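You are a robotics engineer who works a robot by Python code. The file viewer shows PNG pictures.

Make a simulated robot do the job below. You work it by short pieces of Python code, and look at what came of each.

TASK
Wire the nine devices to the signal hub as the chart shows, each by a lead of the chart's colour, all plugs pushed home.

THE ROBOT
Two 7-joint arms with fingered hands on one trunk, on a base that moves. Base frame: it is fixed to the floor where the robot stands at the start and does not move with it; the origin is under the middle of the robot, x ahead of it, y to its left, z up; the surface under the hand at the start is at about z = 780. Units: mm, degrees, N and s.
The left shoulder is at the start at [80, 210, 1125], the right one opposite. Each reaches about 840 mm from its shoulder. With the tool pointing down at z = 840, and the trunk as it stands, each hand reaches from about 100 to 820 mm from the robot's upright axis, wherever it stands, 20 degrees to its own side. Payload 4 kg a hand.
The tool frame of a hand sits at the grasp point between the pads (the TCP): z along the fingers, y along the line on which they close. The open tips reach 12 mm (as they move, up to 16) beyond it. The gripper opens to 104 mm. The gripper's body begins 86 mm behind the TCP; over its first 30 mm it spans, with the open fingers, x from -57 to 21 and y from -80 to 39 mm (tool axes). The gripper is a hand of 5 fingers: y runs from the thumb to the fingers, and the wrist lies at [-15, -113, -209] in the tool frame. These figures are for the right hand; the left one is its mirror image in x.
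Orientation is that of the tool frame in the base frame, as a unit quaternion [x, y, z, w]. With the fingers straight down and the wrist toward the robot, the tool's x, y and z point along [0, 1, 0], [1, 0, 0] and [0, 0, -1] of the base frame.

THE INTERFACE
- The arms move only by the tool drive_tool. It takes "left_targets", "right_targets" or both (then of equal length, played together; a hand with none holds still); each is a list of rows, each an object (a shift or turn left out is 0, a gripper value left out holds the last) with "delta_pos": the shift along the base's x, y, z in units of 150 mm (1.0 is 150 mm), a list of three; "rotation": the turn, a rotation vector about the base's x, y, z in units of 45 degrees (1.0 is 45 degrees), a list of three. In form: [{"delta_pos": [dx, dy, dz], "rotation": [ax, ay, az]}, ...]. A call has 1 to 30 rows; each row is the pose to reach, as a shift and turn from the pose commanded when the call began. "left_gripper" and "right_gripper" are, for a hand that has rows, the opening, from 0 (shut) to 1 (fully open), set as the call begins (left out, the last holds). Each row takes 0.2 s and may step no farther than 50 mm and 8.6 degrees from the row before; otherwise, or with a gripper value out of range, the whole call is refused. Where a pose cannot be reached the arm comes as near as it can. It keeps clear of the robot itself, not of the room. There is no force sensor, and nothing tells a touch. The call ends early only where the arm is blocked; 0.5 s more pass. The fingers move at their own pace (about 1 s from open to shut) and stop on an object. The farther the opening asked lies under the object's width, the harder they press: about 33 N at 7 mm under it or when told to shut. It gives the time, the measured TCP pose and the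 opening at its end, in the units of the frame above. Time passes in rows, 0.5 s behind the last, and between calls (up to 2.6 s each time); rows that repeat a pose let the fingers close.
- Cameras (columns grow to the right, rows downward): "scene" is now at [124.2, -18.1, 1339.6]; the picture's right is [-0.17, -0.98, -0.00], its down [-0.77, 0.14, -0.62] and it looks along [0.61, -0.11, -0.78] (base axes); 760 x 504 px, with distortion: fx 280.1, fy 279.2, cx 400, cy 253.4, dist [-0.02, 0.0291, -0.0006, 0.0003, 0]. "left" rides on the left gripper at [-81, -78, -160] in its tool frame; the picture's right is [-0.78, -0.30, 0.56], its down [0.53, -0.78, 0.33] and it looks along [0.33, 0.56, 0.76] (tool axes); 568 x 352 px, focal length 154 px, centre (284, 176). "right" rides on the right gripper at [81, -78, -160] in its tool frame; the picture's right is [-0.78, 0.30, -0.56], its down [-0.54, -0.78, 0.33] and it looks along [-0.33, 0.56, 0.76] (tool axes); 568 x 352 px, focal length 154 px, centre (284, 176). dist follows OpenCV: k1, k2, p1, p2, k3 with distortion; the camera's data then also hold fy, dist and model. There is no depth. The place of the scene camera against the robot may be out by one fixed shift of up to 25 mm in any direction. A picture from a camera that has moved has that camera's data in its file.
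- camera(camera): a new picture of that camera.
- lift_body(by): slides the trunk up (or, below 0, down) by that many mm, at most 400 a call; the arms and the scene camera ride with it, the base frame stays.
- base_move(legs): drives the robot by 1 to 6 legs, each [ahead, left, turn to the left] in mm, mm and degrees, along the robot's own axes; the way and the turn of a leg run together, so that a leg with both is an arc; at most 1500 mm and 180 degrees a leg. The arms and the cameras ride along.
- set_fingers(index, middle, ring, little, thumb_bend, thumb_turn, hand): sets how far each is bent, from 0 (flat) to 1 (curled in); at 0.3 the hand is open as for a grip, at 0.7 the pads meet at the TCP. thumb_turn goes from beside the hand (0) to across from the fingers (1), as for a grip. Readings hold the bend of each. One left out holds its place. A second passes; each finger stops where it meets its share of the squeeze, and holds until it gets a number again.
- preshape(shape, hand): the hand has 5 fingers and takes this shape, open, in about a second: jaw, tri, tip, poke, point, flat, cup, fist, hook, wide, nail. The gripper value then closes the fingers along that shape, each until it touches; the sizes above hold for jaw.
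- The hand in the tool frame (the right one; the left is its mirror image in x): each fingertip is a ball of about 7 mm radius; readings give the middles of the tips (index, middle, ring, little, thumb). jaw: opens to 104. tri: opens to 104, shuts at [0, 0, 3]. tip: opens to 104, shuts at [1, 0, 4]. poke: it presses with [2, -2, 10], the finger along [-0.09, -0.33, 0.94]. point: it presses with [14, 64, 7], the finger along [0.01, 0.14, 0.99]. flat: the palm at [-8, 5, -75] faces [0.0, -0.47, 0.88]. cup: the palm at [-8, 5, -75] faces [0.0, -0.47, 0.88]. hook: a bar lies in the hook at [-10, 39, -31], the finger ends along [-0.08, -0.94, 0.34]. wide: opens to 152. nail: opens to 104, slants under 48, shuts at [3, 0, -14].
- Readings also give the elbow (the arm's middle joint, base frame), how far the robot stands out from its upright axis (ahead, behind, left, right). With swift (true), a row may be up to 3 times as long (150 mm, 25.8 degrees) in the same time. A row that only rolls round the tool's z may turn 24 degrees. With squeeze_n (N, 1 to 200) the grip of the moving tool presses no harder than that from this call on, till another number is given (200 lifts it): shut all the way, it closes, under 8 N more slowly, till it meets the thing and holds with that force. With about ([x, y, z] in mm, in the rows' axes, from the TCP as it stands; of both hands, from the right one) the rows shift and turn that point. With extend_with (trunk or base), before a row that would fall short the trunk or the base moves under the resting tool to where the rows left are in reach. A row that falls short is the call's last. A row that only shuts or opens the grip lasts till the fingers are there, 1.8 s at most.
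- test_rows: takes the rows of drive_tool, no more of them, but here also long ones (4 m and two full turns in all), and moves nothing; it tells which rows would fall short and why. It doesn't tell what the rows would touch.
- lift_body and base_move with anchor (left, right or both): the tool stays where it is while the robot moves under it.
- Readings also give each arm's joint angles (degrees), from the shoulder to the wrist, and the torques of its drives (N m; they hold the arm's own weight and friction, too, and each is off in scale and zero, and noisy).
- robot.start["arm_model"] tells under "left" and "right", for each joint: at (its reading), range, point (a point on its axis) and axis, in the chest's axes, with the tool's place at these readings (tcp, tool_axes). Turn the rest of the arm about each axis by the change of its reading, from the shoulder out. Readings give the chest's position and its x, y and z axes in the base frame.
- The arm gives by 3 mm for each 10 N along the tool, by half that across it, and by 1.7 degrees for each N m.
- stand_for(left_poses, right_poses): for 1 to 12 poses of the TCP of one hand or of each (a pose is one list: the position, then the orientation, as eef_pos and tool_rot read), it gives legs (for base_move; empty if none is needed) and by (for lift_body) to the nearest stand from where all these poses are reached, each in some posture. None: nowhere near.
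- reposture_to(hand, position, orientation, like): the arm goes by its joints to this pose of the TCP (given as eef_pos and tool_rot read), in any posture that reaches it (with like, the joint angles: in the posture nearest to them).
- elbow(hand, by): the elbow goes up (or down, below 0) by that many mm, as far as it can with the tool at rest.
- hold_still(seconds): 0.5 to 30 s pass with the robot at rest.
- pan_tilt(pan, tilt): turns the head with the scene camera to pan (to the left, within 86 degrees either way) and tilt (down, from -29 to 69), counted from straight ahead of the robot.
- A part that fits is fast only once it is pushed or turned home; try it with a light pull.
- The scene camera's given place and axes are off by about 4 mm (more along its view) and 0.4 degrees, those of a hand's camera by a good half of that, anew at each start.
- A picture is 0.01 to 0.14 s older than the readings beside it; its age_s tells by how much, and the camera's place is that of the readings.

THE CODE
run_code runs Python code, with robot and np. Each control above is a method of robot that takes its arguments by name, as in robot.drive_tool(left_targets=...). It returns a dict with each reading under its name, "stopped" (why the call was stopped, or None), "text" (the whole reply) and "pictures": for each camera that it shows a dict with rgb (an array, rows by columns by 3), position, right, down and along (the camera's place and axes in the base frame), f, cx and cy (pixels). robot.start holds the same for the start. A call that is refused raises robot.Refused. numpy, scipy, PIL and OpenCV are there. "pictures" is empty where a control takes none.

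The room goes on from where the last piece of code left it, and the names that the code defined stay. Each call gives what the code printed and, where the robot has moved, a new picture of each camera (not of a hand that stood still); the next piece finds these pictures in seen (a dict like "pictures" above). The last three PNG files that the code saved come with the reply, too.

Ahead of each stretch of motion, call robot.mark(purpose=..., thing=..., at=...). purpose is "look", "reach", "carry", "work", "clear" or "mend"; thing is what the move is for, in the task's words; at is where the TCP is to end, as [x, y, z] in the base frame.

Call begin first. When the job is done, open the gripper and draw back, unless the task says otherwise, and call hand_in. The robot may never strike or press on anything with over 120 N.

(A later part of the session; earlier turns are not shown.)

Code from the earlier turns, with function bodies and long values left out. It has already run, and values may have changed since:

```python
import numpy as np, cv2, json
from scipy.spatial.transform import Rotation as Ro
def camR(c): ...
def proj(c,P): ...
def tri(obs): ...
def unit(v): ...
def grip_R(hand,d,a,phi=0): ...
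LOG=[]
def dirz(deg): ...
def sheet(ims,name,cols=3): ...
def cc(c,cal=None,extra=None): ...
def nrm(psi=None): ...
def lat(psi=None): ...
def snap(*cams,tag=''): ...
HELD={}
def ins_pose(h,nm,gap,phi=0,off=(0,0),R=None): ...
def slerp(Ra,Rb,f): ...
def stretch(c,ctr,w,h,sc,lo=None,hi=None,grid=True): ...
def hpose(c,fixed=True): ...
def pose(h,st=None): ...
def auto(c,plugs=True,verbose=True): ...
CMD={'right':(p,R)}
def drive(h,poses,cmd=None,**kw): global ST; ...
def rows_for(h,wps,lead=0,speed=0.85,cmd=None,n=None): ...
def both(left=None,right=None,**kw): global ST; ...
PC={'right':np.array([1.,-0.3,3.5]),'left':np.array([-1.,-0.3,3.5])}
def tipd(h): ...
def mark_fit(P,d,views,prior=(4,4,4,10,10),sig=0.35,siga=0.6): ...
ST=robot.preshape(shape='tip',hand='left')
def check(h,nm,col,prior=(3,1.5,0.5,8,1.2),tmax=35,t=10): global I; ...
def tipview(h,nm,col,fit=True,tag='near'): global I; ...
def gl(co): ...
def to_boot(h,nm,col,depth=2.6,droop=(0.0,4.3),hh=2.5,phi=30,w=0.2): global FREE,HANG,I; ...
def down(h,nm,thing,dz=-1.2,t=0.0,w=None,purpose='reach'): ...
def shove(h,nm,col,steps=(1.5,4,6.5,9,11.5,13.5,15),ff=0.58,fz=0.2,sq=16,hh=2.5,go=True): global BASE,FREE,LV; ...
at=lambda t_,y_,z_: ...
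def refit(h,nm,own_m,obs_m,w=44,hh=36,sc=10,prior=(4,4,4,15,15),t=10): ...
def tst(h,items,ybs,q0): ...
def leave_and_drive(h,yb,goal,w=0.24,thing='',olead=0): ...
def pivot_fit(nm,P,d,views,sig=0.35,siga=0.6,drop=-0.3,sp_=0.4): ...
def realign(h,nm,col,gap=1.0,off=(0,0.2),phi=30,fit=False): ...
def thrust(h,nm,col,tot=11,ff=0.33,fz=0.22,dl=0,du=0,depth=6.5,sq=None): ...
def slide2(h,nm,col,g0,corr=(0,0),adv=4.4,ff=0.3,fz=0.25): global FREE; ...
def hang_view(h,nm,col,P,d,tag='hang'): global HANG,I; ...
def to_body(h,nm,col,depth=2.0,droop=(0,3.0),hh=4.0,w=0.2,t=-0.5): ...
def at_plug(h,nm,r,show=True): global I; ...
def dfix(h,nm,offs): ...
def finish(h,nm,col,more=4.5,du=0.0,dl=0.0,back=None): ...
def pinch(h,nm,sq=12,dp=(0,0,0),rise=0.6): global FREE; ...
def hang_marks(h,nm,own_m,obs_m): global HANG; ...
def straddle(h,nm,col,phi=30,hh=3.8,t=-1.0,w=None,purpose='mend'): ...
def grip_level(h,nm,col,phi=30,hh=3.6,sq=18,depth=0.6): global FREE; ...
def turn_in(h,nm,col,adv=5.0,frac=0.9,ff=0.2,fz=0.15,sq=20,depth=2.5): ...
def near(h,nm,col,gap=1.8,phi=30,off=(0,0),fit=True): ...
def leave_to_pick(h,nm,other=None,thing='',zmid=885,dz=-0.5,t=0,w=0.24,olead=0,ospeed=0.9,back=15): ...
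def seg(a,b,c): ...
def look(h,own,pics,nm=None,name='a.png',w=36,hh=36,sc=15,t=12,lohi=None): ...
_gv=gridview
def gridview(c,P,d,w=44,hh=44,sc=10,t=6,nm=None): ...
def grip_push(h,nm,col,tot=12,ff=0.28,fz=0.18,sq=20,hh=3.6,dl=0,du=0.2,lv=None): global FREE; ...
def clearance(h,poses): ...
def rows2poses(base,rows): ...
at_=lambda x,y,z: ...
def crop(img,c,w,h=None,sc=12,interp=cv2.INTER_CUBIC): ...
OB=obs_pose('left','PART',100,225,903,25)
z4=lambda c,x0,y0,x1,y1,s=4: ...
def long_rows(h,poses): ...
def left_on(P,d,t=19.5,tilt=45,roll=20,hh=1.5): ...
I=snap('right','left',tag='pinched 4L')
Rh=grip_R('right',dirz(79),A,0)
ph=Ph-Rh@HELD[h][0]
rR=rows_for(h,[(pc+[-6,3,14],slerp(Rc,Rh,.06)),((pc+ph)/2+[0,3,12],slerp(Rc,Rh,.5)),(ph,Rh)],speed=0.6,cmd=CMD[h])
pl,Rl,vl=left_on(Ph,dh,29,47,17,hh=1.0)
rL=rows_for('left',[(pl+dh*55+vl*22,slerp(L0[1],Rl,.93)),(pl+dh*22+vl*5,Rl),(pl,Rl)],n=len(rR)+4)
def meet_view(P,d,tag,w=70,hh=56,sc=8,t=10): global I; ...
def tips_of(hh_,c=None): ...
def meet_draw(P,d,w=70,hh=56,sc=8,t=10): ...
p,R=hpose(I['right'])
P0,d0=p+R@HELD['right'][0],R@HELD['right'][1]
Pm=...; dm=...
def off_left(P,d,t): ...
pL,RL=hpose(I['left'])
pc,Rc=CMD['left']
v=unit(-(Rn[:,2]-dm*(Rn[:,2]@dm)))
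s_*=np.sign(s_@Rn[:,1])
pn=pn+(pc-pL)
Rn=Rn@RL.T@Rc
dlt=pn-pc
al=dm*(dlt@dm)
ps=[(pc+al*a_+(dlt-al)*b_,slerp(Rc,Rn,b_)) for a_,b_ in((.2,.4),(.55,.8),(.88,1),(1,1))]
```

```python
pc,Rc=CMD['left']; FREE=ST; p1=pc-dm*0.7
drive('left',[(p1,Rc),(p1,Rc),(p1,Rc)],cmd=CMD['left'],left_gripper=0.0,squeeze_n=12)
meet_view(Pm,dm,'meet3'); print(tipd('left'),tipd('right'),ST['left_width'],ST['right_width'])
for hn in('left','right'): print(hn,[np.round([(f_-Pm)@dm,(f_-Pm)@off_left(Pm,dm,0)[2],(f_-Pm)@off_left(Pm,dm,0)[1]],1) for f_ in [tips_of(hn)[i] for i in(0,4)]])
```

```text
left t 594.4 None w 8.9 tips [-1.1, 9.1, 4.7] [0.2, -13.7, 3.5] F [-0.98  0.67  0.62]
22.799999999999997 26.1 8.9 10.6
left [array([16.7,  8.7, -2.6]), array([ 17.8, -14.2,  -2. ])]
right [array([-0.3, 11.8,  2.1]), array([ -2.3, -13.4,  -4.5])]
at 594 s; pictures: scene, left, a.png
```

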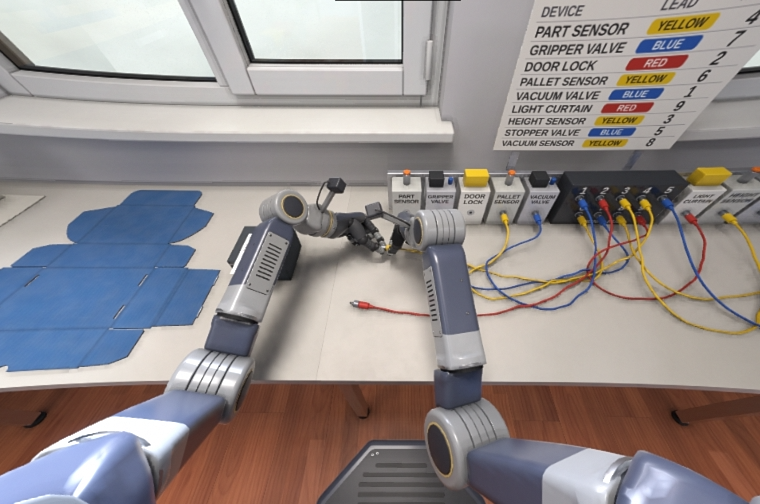

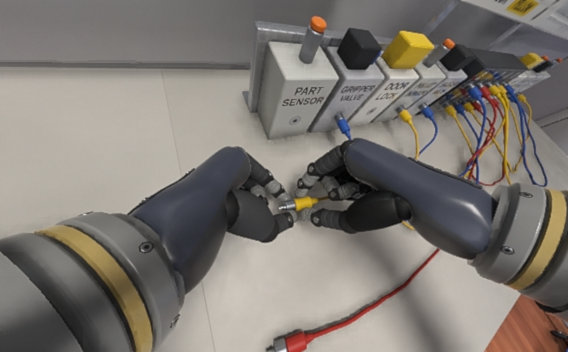

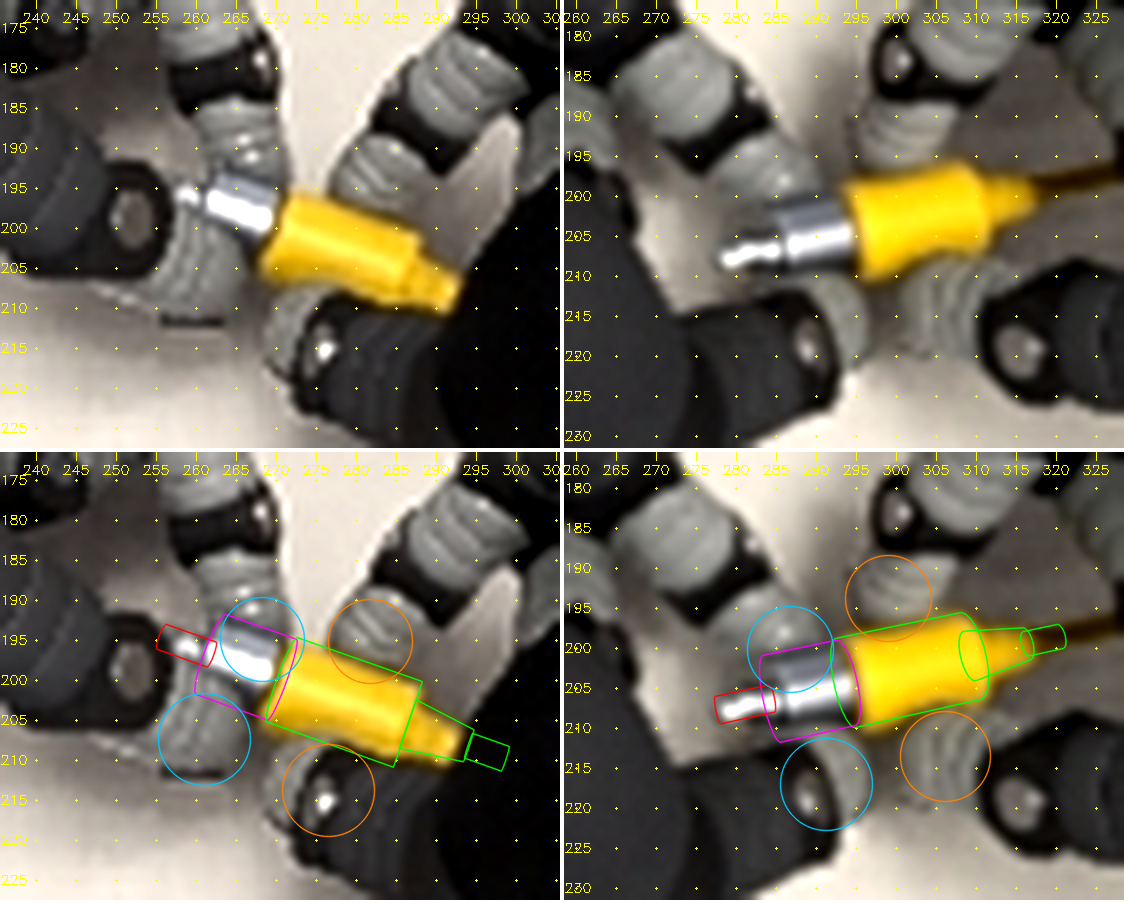

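```python
h='right'; pc,Rc=CMD[h]; R2=grip_R('right',dirz(78.5),21,-6); p2=pc+[0,0,29]-dm*[1,1,0]*5
robot.mark(purpose='mend',thing='three-finger grip on the yellow plug',at=p2.round(1).tolist())
drive(h,[(pc,Rc),(pc+(p2-pc)*.12,slerp(Rc,R2,.1)),(pc+(p2-pc)*.55,slerp(Rc,R2,.55)),(p2,R2)],cmd=CMD[h],right_gripper=0.26)
meet_view(Pm,dm,'meet4'); print(tipd('left'),ST['left_width'])
```

```text
right t 596.6 None w 26.3 tips [0.7, 21.0, 3.8] [0.3, -22.3, 2.8] F [ 1.37  0.37 -0.93]
22.799999999999997 9.0
at 597 s; pictures: scene, right, a.png
```

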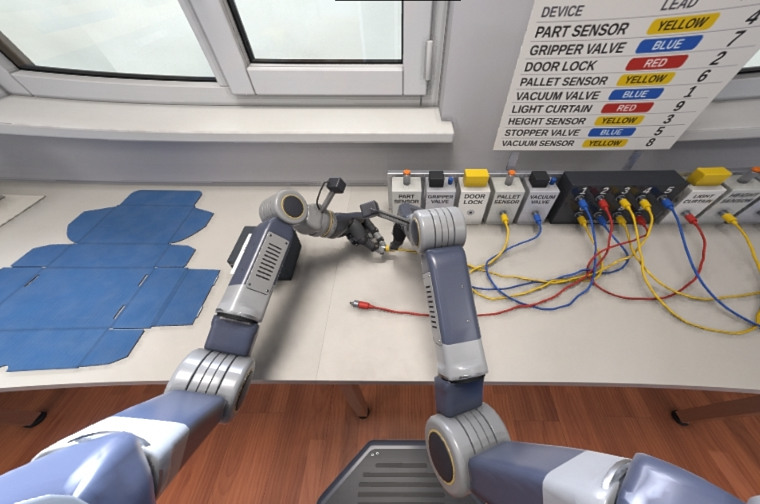

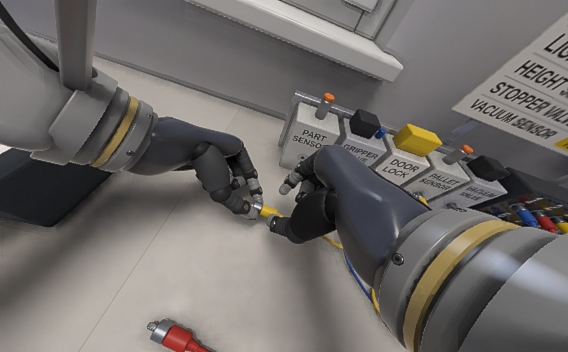

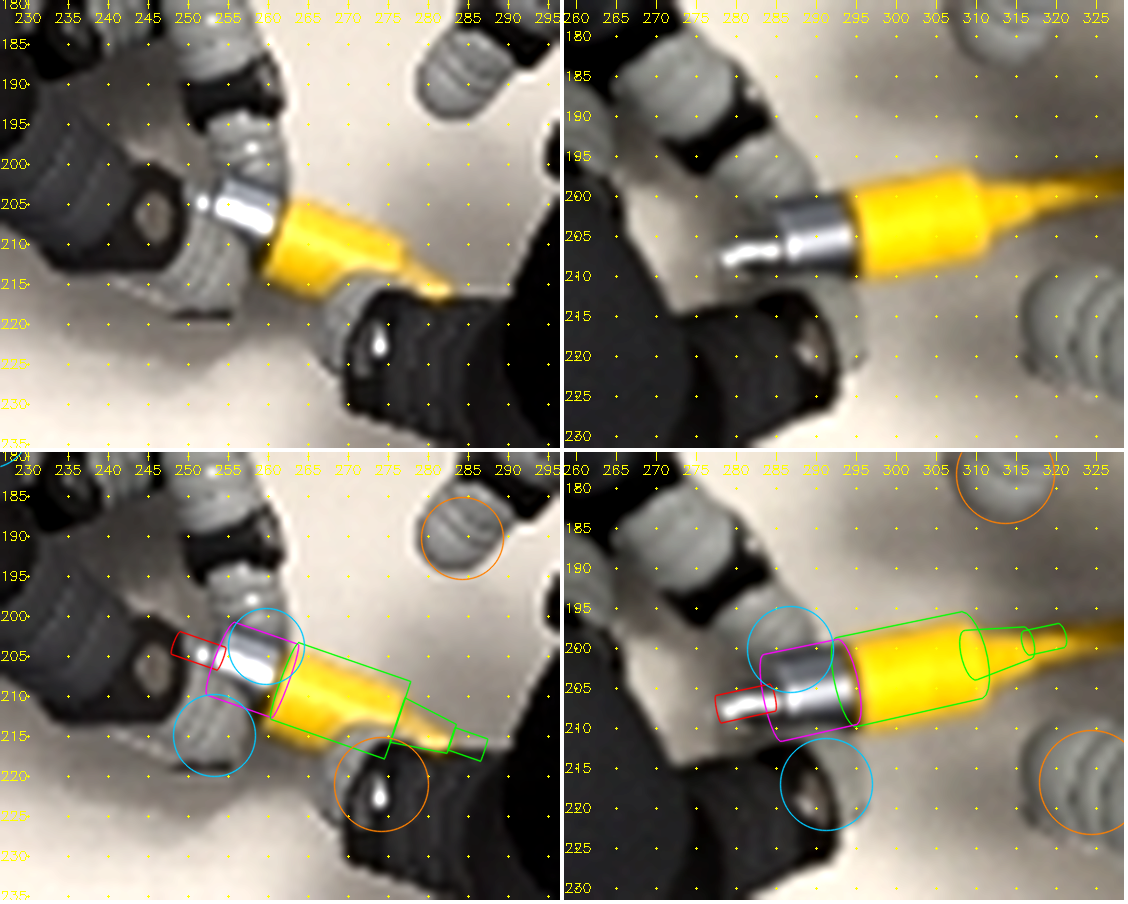

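```python
ST=robot.preshape(shape='tri',hand='right'); print(ST['t'],ST['right_fingertips'],ST['right_width'],ST['right_bend'],tipd('left'))
meet_view(Pm,dm,'meet5',w=90,hh=80,sc=6)
```

```text
597.5 [[6.5, 55.3, 4.6], [-8.8, 53.7, 4.1], [-24.8, -7.1, -54.9], [-37.0, -8.4, -61.8], [-0.2, -59.2, 1.8]] 95.0 [0.32, 0.34, 0.95, 0.96, 0.34, 0.97] 22.799999999999997
at 598 s; pictures: scene, right, a.png
```

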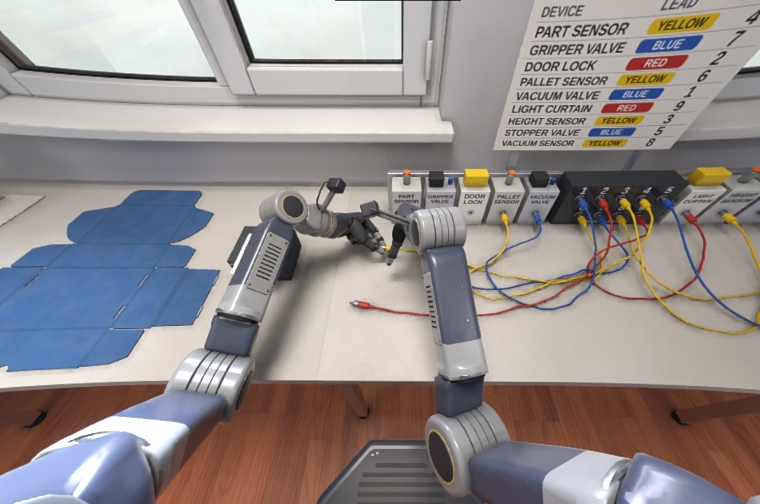

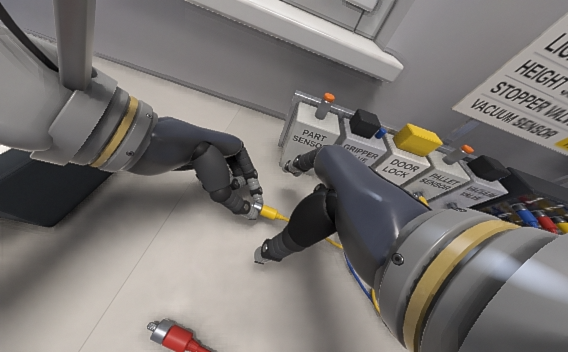

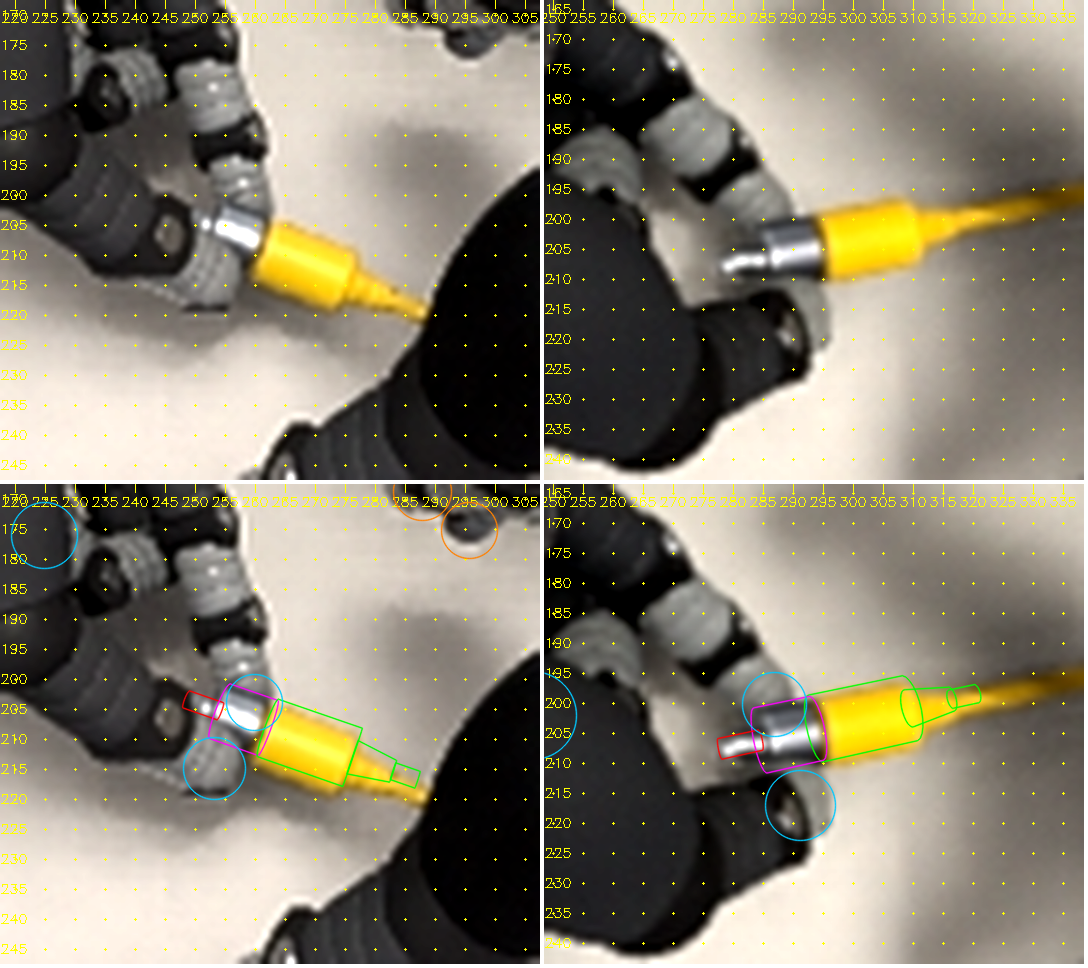

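```python
Pm,dm=mark_fit(Pm,dm,[(I['right'],[(26,(251.8,204.8)),(10.5,(261.2,208.7),1),(0,(268,211.3)),(-10.5,(275,213.9),1),(-20,(281.7,216.5))]),(I['left'],[(30,(279,207.6)),(16.5,(290,205.2)),(10.5,(294.8,204.4),1),(0,(302.5,203.3)),(-19,(317.5,200.5))])],prior=(2,2,2,6,6))
print(Pm,dm,np.degrees(np.arctan2(dm[1],dm[0])),np.degrees(np.arcsin(dm[2]))); meet_draw(Pm,dm,w=56,hh=40,sc=10,t=5)
up_=unit(np.array([0,0,1.])-dm*dm[2]); sx=np.cross(dm,up_); co=lambda f_:np.round([(f_-Pm)@dm,(f_-Pm)@sx,(f_-Pm)@up_],1)
print([co(tips_of('left')[i]) for i in(0,4)])
```

```text
res [-0.07 -0.26  0.35 -0.19 -0.05  0.44 -0.02 -0.09  0.32  0.25 -0.72 -0.04  0.04]
[572.91 -63.93 820.26] [ 0.22  0.97 -0.07] 76.987668446984 -4.23261620913362
[array([16.7,  8.1, -4.4]), array([ 17.4, -13.8,   2.2])]
at 598 s; pictures: a.png
```

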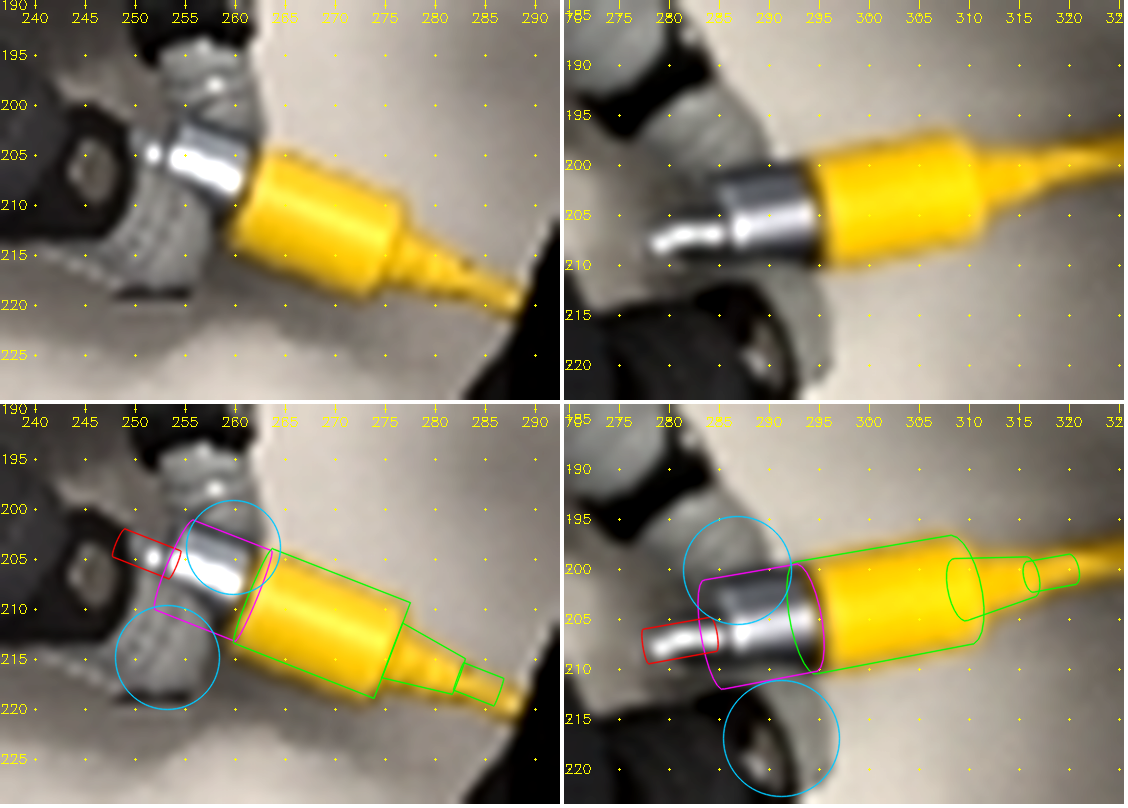

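```python
TI,TM,TT=np.array([7,11.5,4.2]),np.array([-8.8,10,4.2]),np.array([0.2,-12.5,2.7])
def tri_pose(P,d,a=17,roll=-6,ti=4.0,dep=2.2):
    R=grip_R('right',d,a,roll); v=unit(-(R[:,2]-d*(R[:,2]@d))); q=np.array([TI[0],-0.4,TI[2]]); return P+d*ti-v*dep-R@q,R,v
p3,R3,v3=tri_pose(Pm,dm); print(p3,[co(p3+R3@x) for x in(TI,TM,TT)]); pL,RL=hpose(I['left']); print('cams',np.linalg.norm(p3+R3@[81,-78,-160]-pL-RL@[-81,-78,-160]))
pR,RR=hpose(I['right']); CMD[h]=pose(h); pc,Rc=CMD[h]; p3c=p3+(pc-pR); R3c=R3@RR.T@Rc
rows=rows_for(h,[(p3c+v3*13-dm*3.5,slerp(Rc,R3c,.85)),(p3c,R3c)],speed=0.5,cmd=CMD[h]); print(len(rows)); t=robot.test_rows(right_targets=rows)['text']; print(t[:40])
if t.startswith('every'):
    FREE=both(right=rows,right_gripper=0.27); CMD[h]=(p3c,R3c); print(ST['right_fingertips'],tipd('left')); meet_view(Pm,dm,'meet6',t=3)
    print([co(tips_of('right')[i]) for i in(0,1,4)],[co(tips_of('left')[i]) for i in(0,4)])
```

```text
[572.44 -67.85 820.36] [array([ 4. , 12.1, -0.9]), array([-11.1,  11.1,  -5.7]), array([ -2.9, -11.7,  -4. ])]
cams 82.45559743971947
8
every row is in reach
right fingertips a
rows 8 t 601.7 None right [574.9, -65.4, 820.9] w 28.3 q [-48.  35.  28.  84. -26. -70.  29.] el [ 168. -150.  868.]
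[[9.2, 20.9, 3.8], [-9.5, 21.2, 4.1], [-24.8, -7.1, -54.9], [-36.2, -8.3, -61.3], [-0.4, -21.3, 2.3]] 23.5
[array([ 7. , 23. ,  0.9]), array([-10.8,  24. ,  -4.8]), array([ -2.7, -18.8,  -5. ])] [array([17.3,  9.2, -3.9]), array([ 17.5, -12.9,   4.3])]
at 602 s; pictures: scene, right, a.png
```

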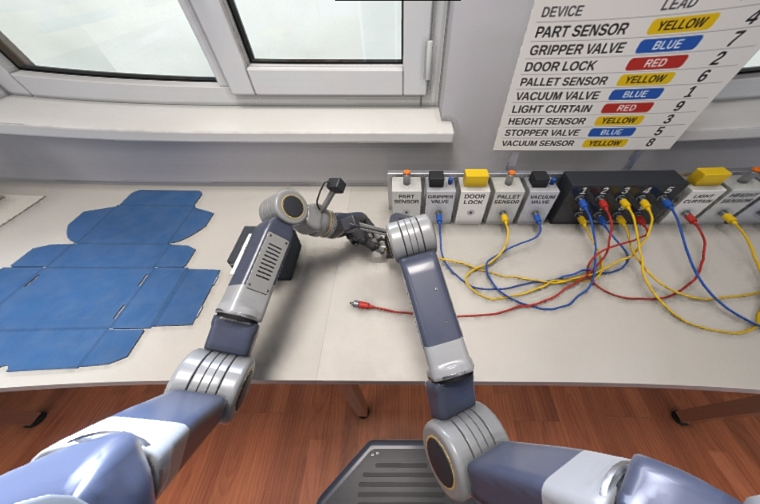

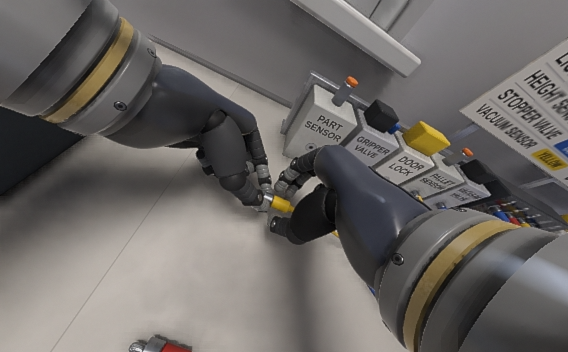

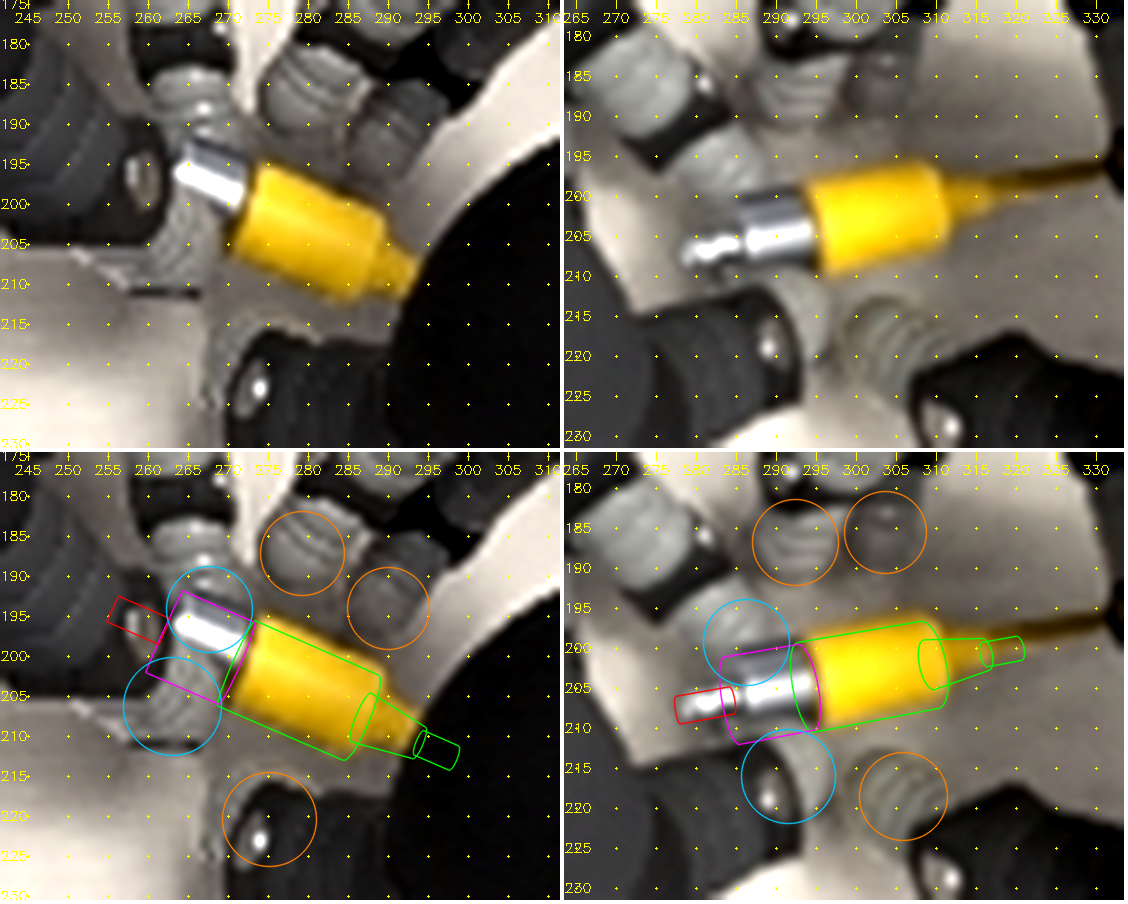

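```python
pc,Rc=CMD[h]; p1=pc-dm*1.5-sx*1.4; FREE=ST
drive(h,[(p1,Rc),(p1,Rc),(p1,Rc)],cmd=CMD[h],right_gripper=0.0,squeeze_n=15); print(ST['right_fingertips'],tipd('left'))
meet_view(Pm,dm,'meet7',t=3); print([co(tips_of('right')[i]) for i in(0,1,4)],[co(tips_of('left')[i]) for i in(0,4)])
```

```text
right t 603.5 None w 8.9 tips [8.6, 11.1, 4.2] [-0.5, -11.5, 2.0] F [-1.62  0.08  0.28]
[[8.6, 11.1, 4.2], [-9.2, 10.4, 3.5], [-25.0, -7.4, -59.3], [-35.6, -8.0, -65.9], [-0.5, -11.5, 2.0]] 22.9
[array([ 5.2, 11.7, -1.1]), array([-12. ,  11.6,  -5.7]), array([ -4.1, -10.7,  -4.2])] [array([17.5,  8.5, -3.7]), array([ 17.5, -13.1,   4.1])]
at 604 s; pictures: scene, right, a.png
```

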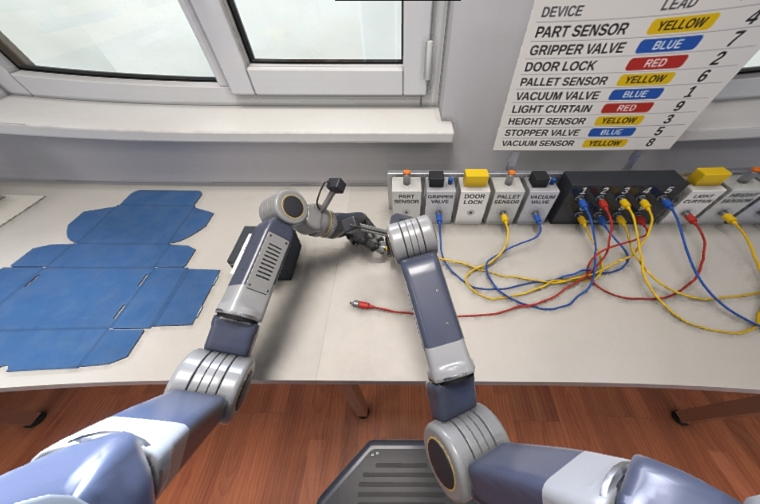

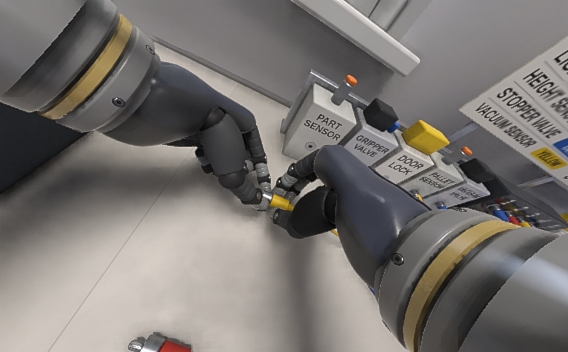

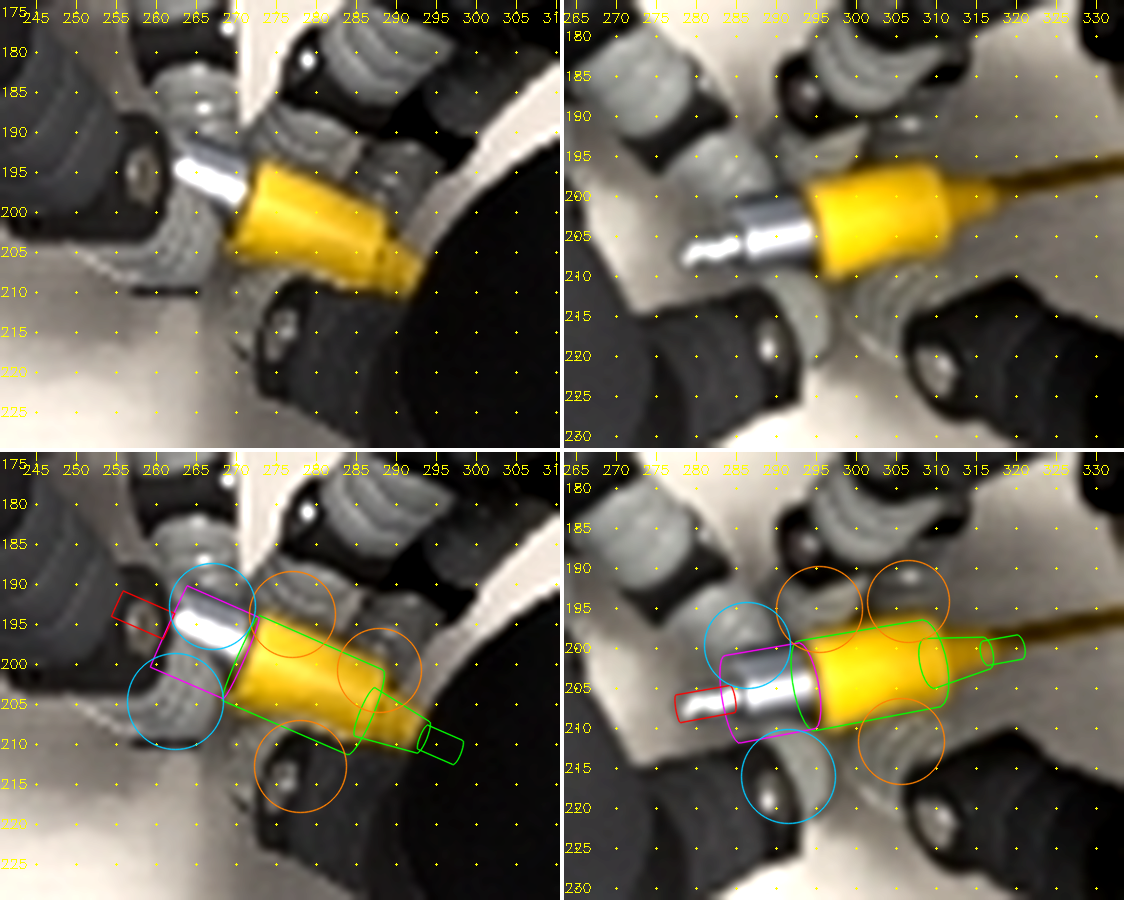

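```python
Pm,dm=mark_fit(Pm,dm,[(I['right'],[(16.5,(266,197.0)),(10.5,(270.8,199.6),1),(0,(278.3,202.6)),(-19,(291,207.6))]),(I['left'],[(30,(279,207.5)),(16.5,(290,205.0)),(10.5,(294.9,203.9),1),(0,(302.7,202.6)),(-19,(316.8,200.2))])],prior=(1.5,1.5,1.5,4,4))
p,R=hpose(I[h]); HELD[h]=(R.T@(Pm-p),R.T@dm); print(HELD[h],np.degrees(np.arctan2(HELD[h][1][2],HELD[h][1][0])))
pc,Ra=CMD[h]; p1,Rb=ins_pose(h,'PART',9,19,off=(0,0.7))
wps=[(np.array([606,-78,828.]),slerp(Ra,Rb,.42)),(p1-nrm()*14+lat()*9+[0,0,1],slerp(Ra,Rb,.88)),(p1,Rb)]
rR=rows_for(h,wps,lead=5,speed=0.8,cmd=CMD[h])
pl,Rl=CMD['left']; rL=rows_for('left',[(pl+dm*[1,1,0]*28+[0,0,8],Rl),((pl+OB[0])/2+[0,0,12],slerp(Rl,OB[1],.45)),OB],lead=2,speed=0.85,cmd=CMD['left'])
n=max(len(rR),len(rL)); PR=rows2poses(CMD[h],rR+[rR[-1]]*(n-len(rR))); PL=rows2poses(CMD['left'],rL+[rL[-1]]*(n-len(rL))); print(len(rR),len(rL),p1)
print('tcp',[int(np.linalg.norm(a[0]-b[0])) for a,b in zip(PL,PR)]); print('cams',[int(np.linalg.norm(a[0]+a[1]@[-81,-78,-160]-b[0]-b[1]@[81,-78,-160])) for a,b in zip(PL,PR)])
print(clearance(h,PR)); print(robot.test_rows(left_targets=rL+[rL[-1]]*(n-len(rL)),right_targets=rR+[rR[-1]]*(n-len(rR)))['text'][:200])
pe,Re=ins_pose(h,'PART',-12,19); print(clearance(h,[(pe,Re)]),'camera',pe+Re@[81,-78,-160],robot.test_rows(right_targets=long_rows(h,wps+[(pe,Re)]))['text'][:200])
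```

```text
res [ 0.2  -0.34  0.26 -0.2   0.12 -0.23  0.16  0.32 -0.4   0.13 -0.16]
(array([ 3.24, -0.01,  0.5 ]), array([ 0.95, -0.01,  0.3 ])) 17.66916967351821
21 14 [ 647.49 -107.62  826.54]
tcp [26, 26, 28, 37, 57, 82, 98, 116, 140, 165, 187, 203, 212, 217, 220, 223, 227, 231, 237, 242, 244]
cams [85, 85, 86, 92, 105, 111, 104, 96, 98, 105, 114, 123, 133, 143, 155, 168, 182, 198, 216, 228, 232]
[77, 77, 77, 77, 77, 76, 71, 64, 57, 51, 47, 43, 41, 39, 39, 39, 38, 38, 35, 33, 32]
every row is in reach
left fingertips at the last pose, as now bent (base frame): [[616.0, 122.0, 900.0], [594.0, 148.0, 954.0], [586.0, 165.0, 954.0], [580.0, 177.0, 954.0], [595.0, 115.0, 902.0]]
ri
[11] camera [ 698.81  -95.23 1018.54] every row is in reach
right fingertips at the last pose, as now bent (base frame): [[678.0, -119.0, 821.0], [660.0, -115.0, 817.0], [626.0, -115.0, 875.0], [614.0, -114.0, 878.0], [670.0, -96.0, 828.0
at 604 s; pictures: scene
```

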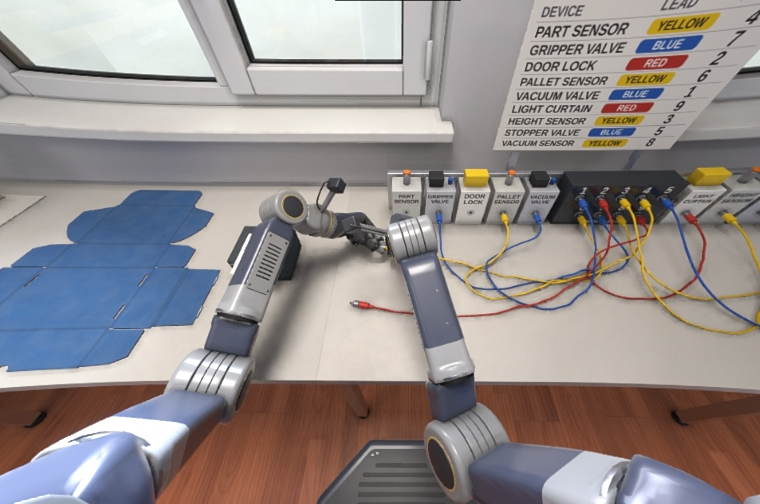

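```python
S=snap('scene')['scene']; auto(S,verbose=False); old=[c for c in LOG if c['tag']=='base -50' and c['cam']=='right'][-1]; l4=[c for c in LOG if c['tag']=='meet4' and c['cam']=='right'][-1]
sheet([stretch(S,(440,128),60,50,9,None,None),stretch(I['right'],(402,62),60,50,9,None,None),stretch(old,(338,26),60,50,9,None,None)],'a.png',3)
```

```text
at 604 s; pictures: a.png
```

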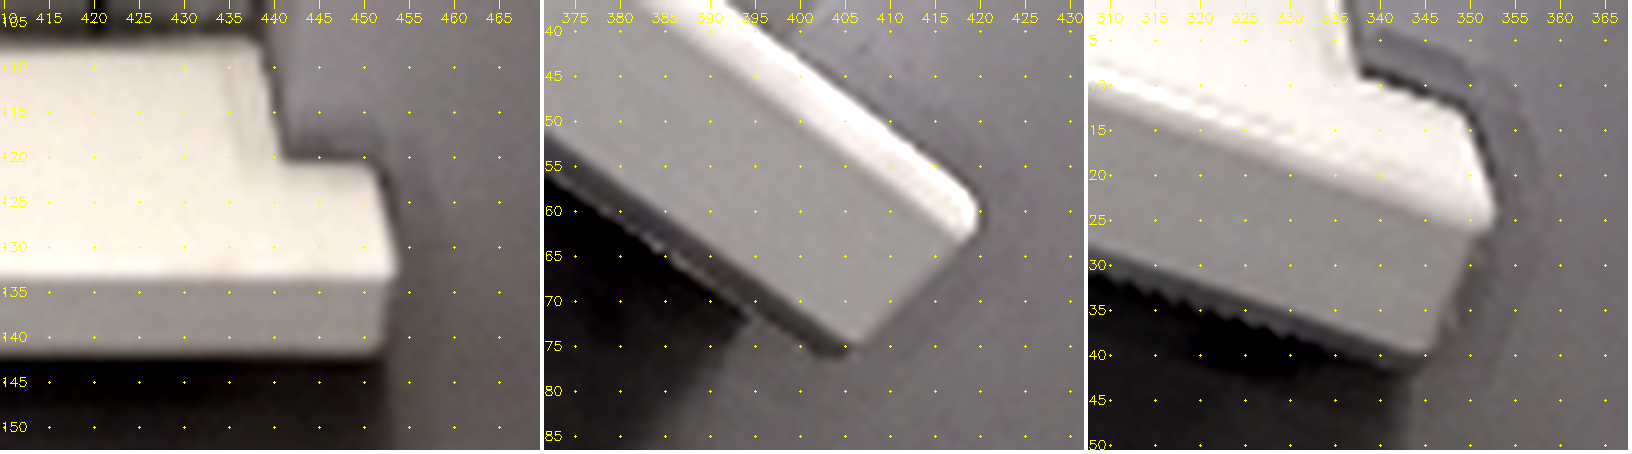

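```python
print(tri([(cc(S),(453.2,133.3)),(cc(I['right']),(418.3,62.8)),(cc(old),(351.3,26))])); print(tri([(cc(S),(451.8,141.8)),(cc(I['right']),(406,74.8)),(cc(old),(344.8,39.5))]))
print([ (np.round(b[0]+b[1]@[81,-78,-160])).tolist() for b in PR[-6:]])
```

```text
(array([ 809.36, -236.76,  976.52]), [array([-0.17,  0.01]), array([-0.22,  0.33]), array([ 0.32, -0.32])])
(array([ 806.63, -234.92,  956.53]), [array([-0.41, -0.44]), array([0.2 , 0.45]), array([0.06, 0.47])])
[[630.0, -44.0, 1018.0], [642.0, -55.0, 1019.0], [654.0, -67.0, 1020.0], [667.0, -81.0, 1020.0], [675.0, -91.0, 1019.0], [678.0, -94.0, 1019.0]]
at 604 s; pictures: none, as the robot has not moved
```

```python
robot.mark(purpose='carry',thing='yellow lead from port 4 to PART SENSOR',at=p1.round(1).tolist())
FREE=both(left=rL,right=rR,left_gripper=0.24); CMD[h]=(p1,Rb); CMD['left']=OB; print(ST['right_fingertips']); H0=HELD[h]; check(h,'PART','y')
```

```text
rows 21 t 609.1 None left [605.5, 121.3, 904.1] w 26.8 q [ 33.  44. -37.  95.  23. -86.  46.] el [249. 258. 893.] right [648.4, -105.3, 824.8] w 8.6 q [-37.  68.  38.  36. -57. -89. 114.] el [ 282. -109.  989.]
[[9.2, 9.8, 3.6], [-8.8, 10.1, 3.5], [-24.5, -5.2, -65.3], [-37.2, -5.6, -69.6], [-0.5, -11.5, 2.0]]
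fix [-1.27 -0.16 -1.35] [ 0.91 -0.66 -0.99] tips [9.2, 9.8, 3.6] [-0.5, -11.5, 2.0] w 8.6
dx [ 1.33  0.1  -0.18 -2.87 -0.32] P [4.57 0.08 0.73] d [95.28 -5.96 29.76] tip [34.1  -1.77  9.96] score 17.9
PART tip along,left,up [-9.01  5.1  -0.84] yaw 2.9 pitch 1.0
at 609 s; pictures: scene, right, left, a.png
```

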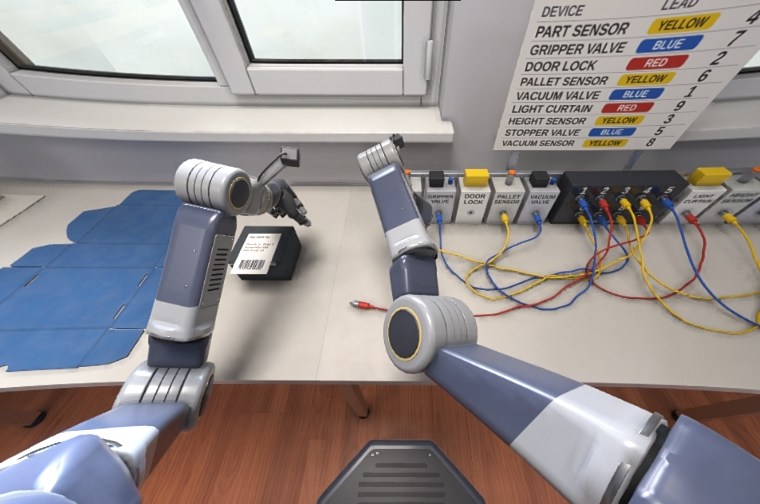

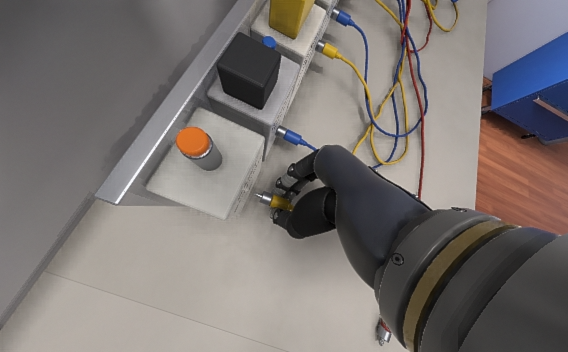

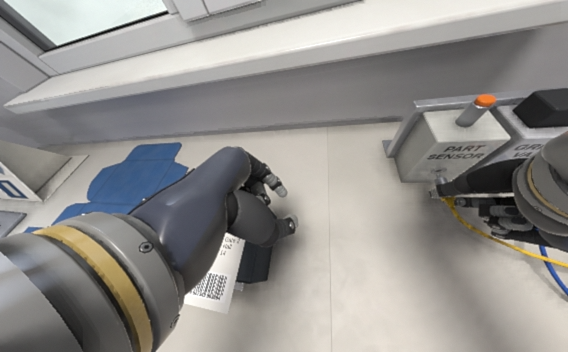

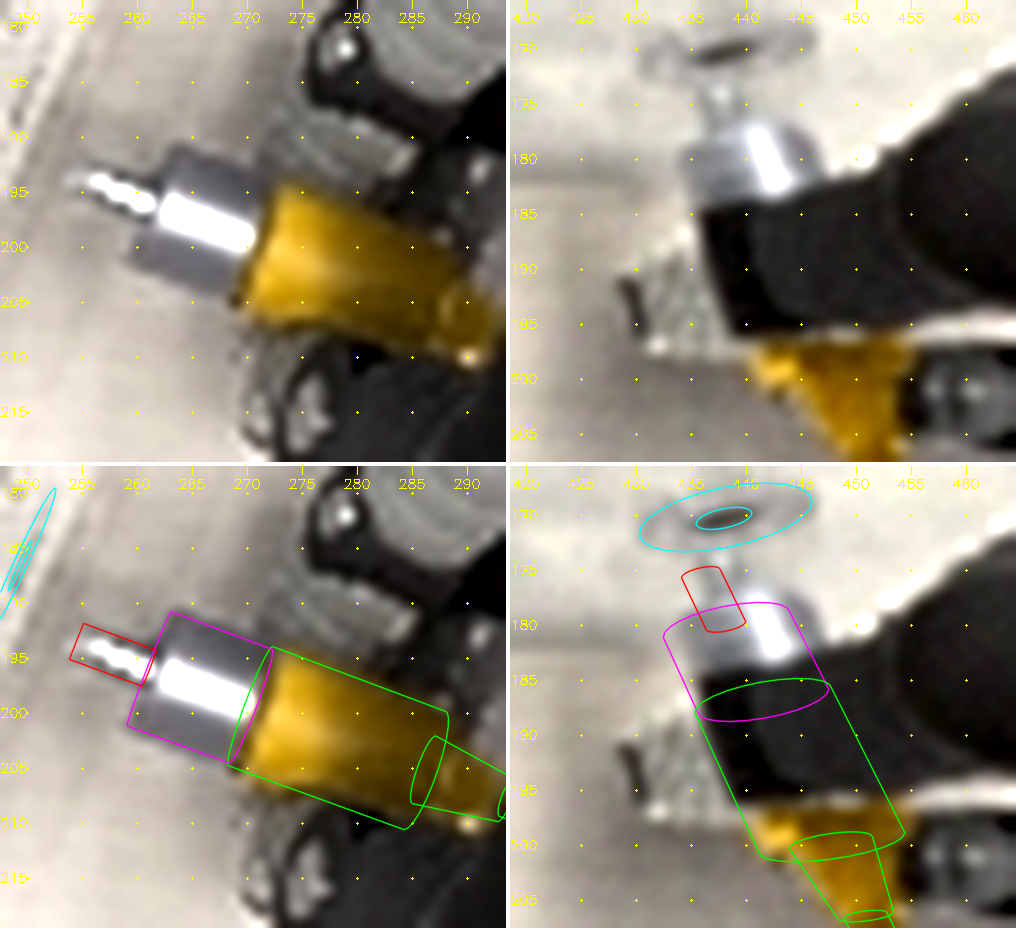

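```python
dfix(h,'PART',[(29,1.7),(17,1.6),(-9,0.6)]); print(HELD[h]); look(h,I[h],[I[h],I['left']],'PART',w=46,hh=46,sc=11,t=14)
```

```text
depth [-2.14 -3.47] res [ 0.    0.19 -0.12] P [ 5.41 -0.77 -1.04] d [96.66 -8.39 24.22]
PART tip along,left,up [-8.84  5.42  3.18] yaw 3.1 pitch 4.6
(array([ 5.41, -0.77, -1.04]), array([ 0.97, -0.08,  0.24]))
at 609 s; pictures: a.png
```

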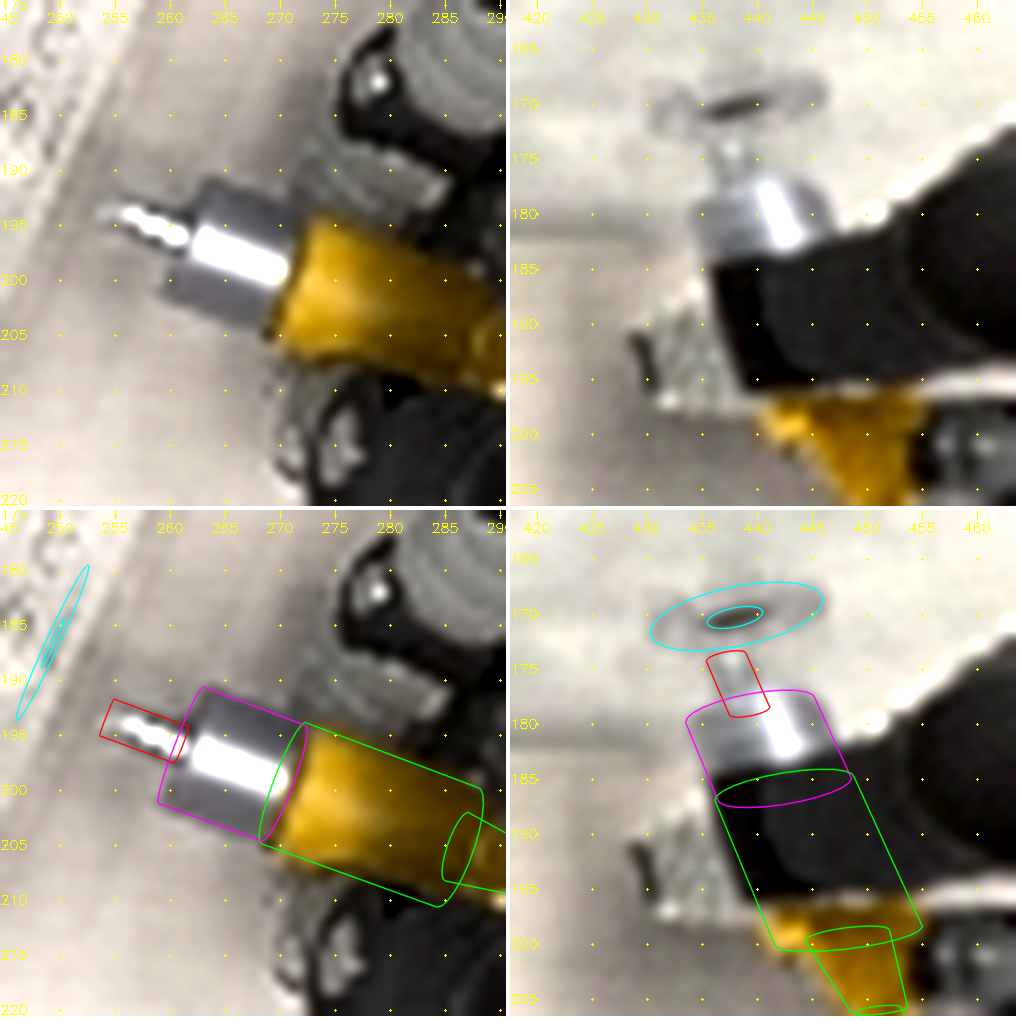

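```python
CMD[h]=pose(h); p,R=hpose(I[h]); pc,Rc=CMD[h]; p1,R1=ins_pose(h,'PART',2.0,19,off=(0,0.1)); base=pc-p; Rn=R1@R.T@Rc
ps=[(pc+(p1+base-pc)*f,slerp(Rc,Rn,g)) for f,g in((.2,.25),(.55,.6),(.87,.9),(1,1))]
pe=p1+base+nrm()*20; t=robot.test_rows(right_targets=long_rows(h,ps+[(pe,Rn)]))['text']; print(clearance(h,ps+[(p1+base+nrm()*11,Rn)]),t[:150])
if t.startswith('every'):
    robot.mark(purpose='work',thing='plug into PART SENSOR',at=ins_pose(h,'PART',-8.5,19)[0].round(1).tolist())
    drive(h,ps,cmd=CMD[h]); tipview(h,'PART','y',fit=False); print(ST['right_fingertips'],ST['right_joint angles'])
```

```text
[32, 30, 27, 26, 15] every row is in reach
right fingertips at the last pose, as now bent (base frame): [[684.0, -121.0, 821.0], [667.0, -118.0, 818.0], [635.0, -119.0, 88
right t 610.8 None w 8.6 tips [9.2, 9.8, 3.6] [1.1, -12.9, 2.0] F [-1.99  0.38  0.82]
hand: PART tip along,left,up [-1.42  0.28  1.21] yaw 0.2 pitch -0.0
[[9.2, 9.8, 3.6], [-8.8, 10.1, 3.5], [-24.5, -5.2, -65.3], [-37.2, -5.6, -69.6], [1.1, -12.9, 2.0]] [-31.8, 74.5, 37.9, 22.1, -57.5, -90.2, 119.1]
at 611 s; pictures: scene, right, a.png
```

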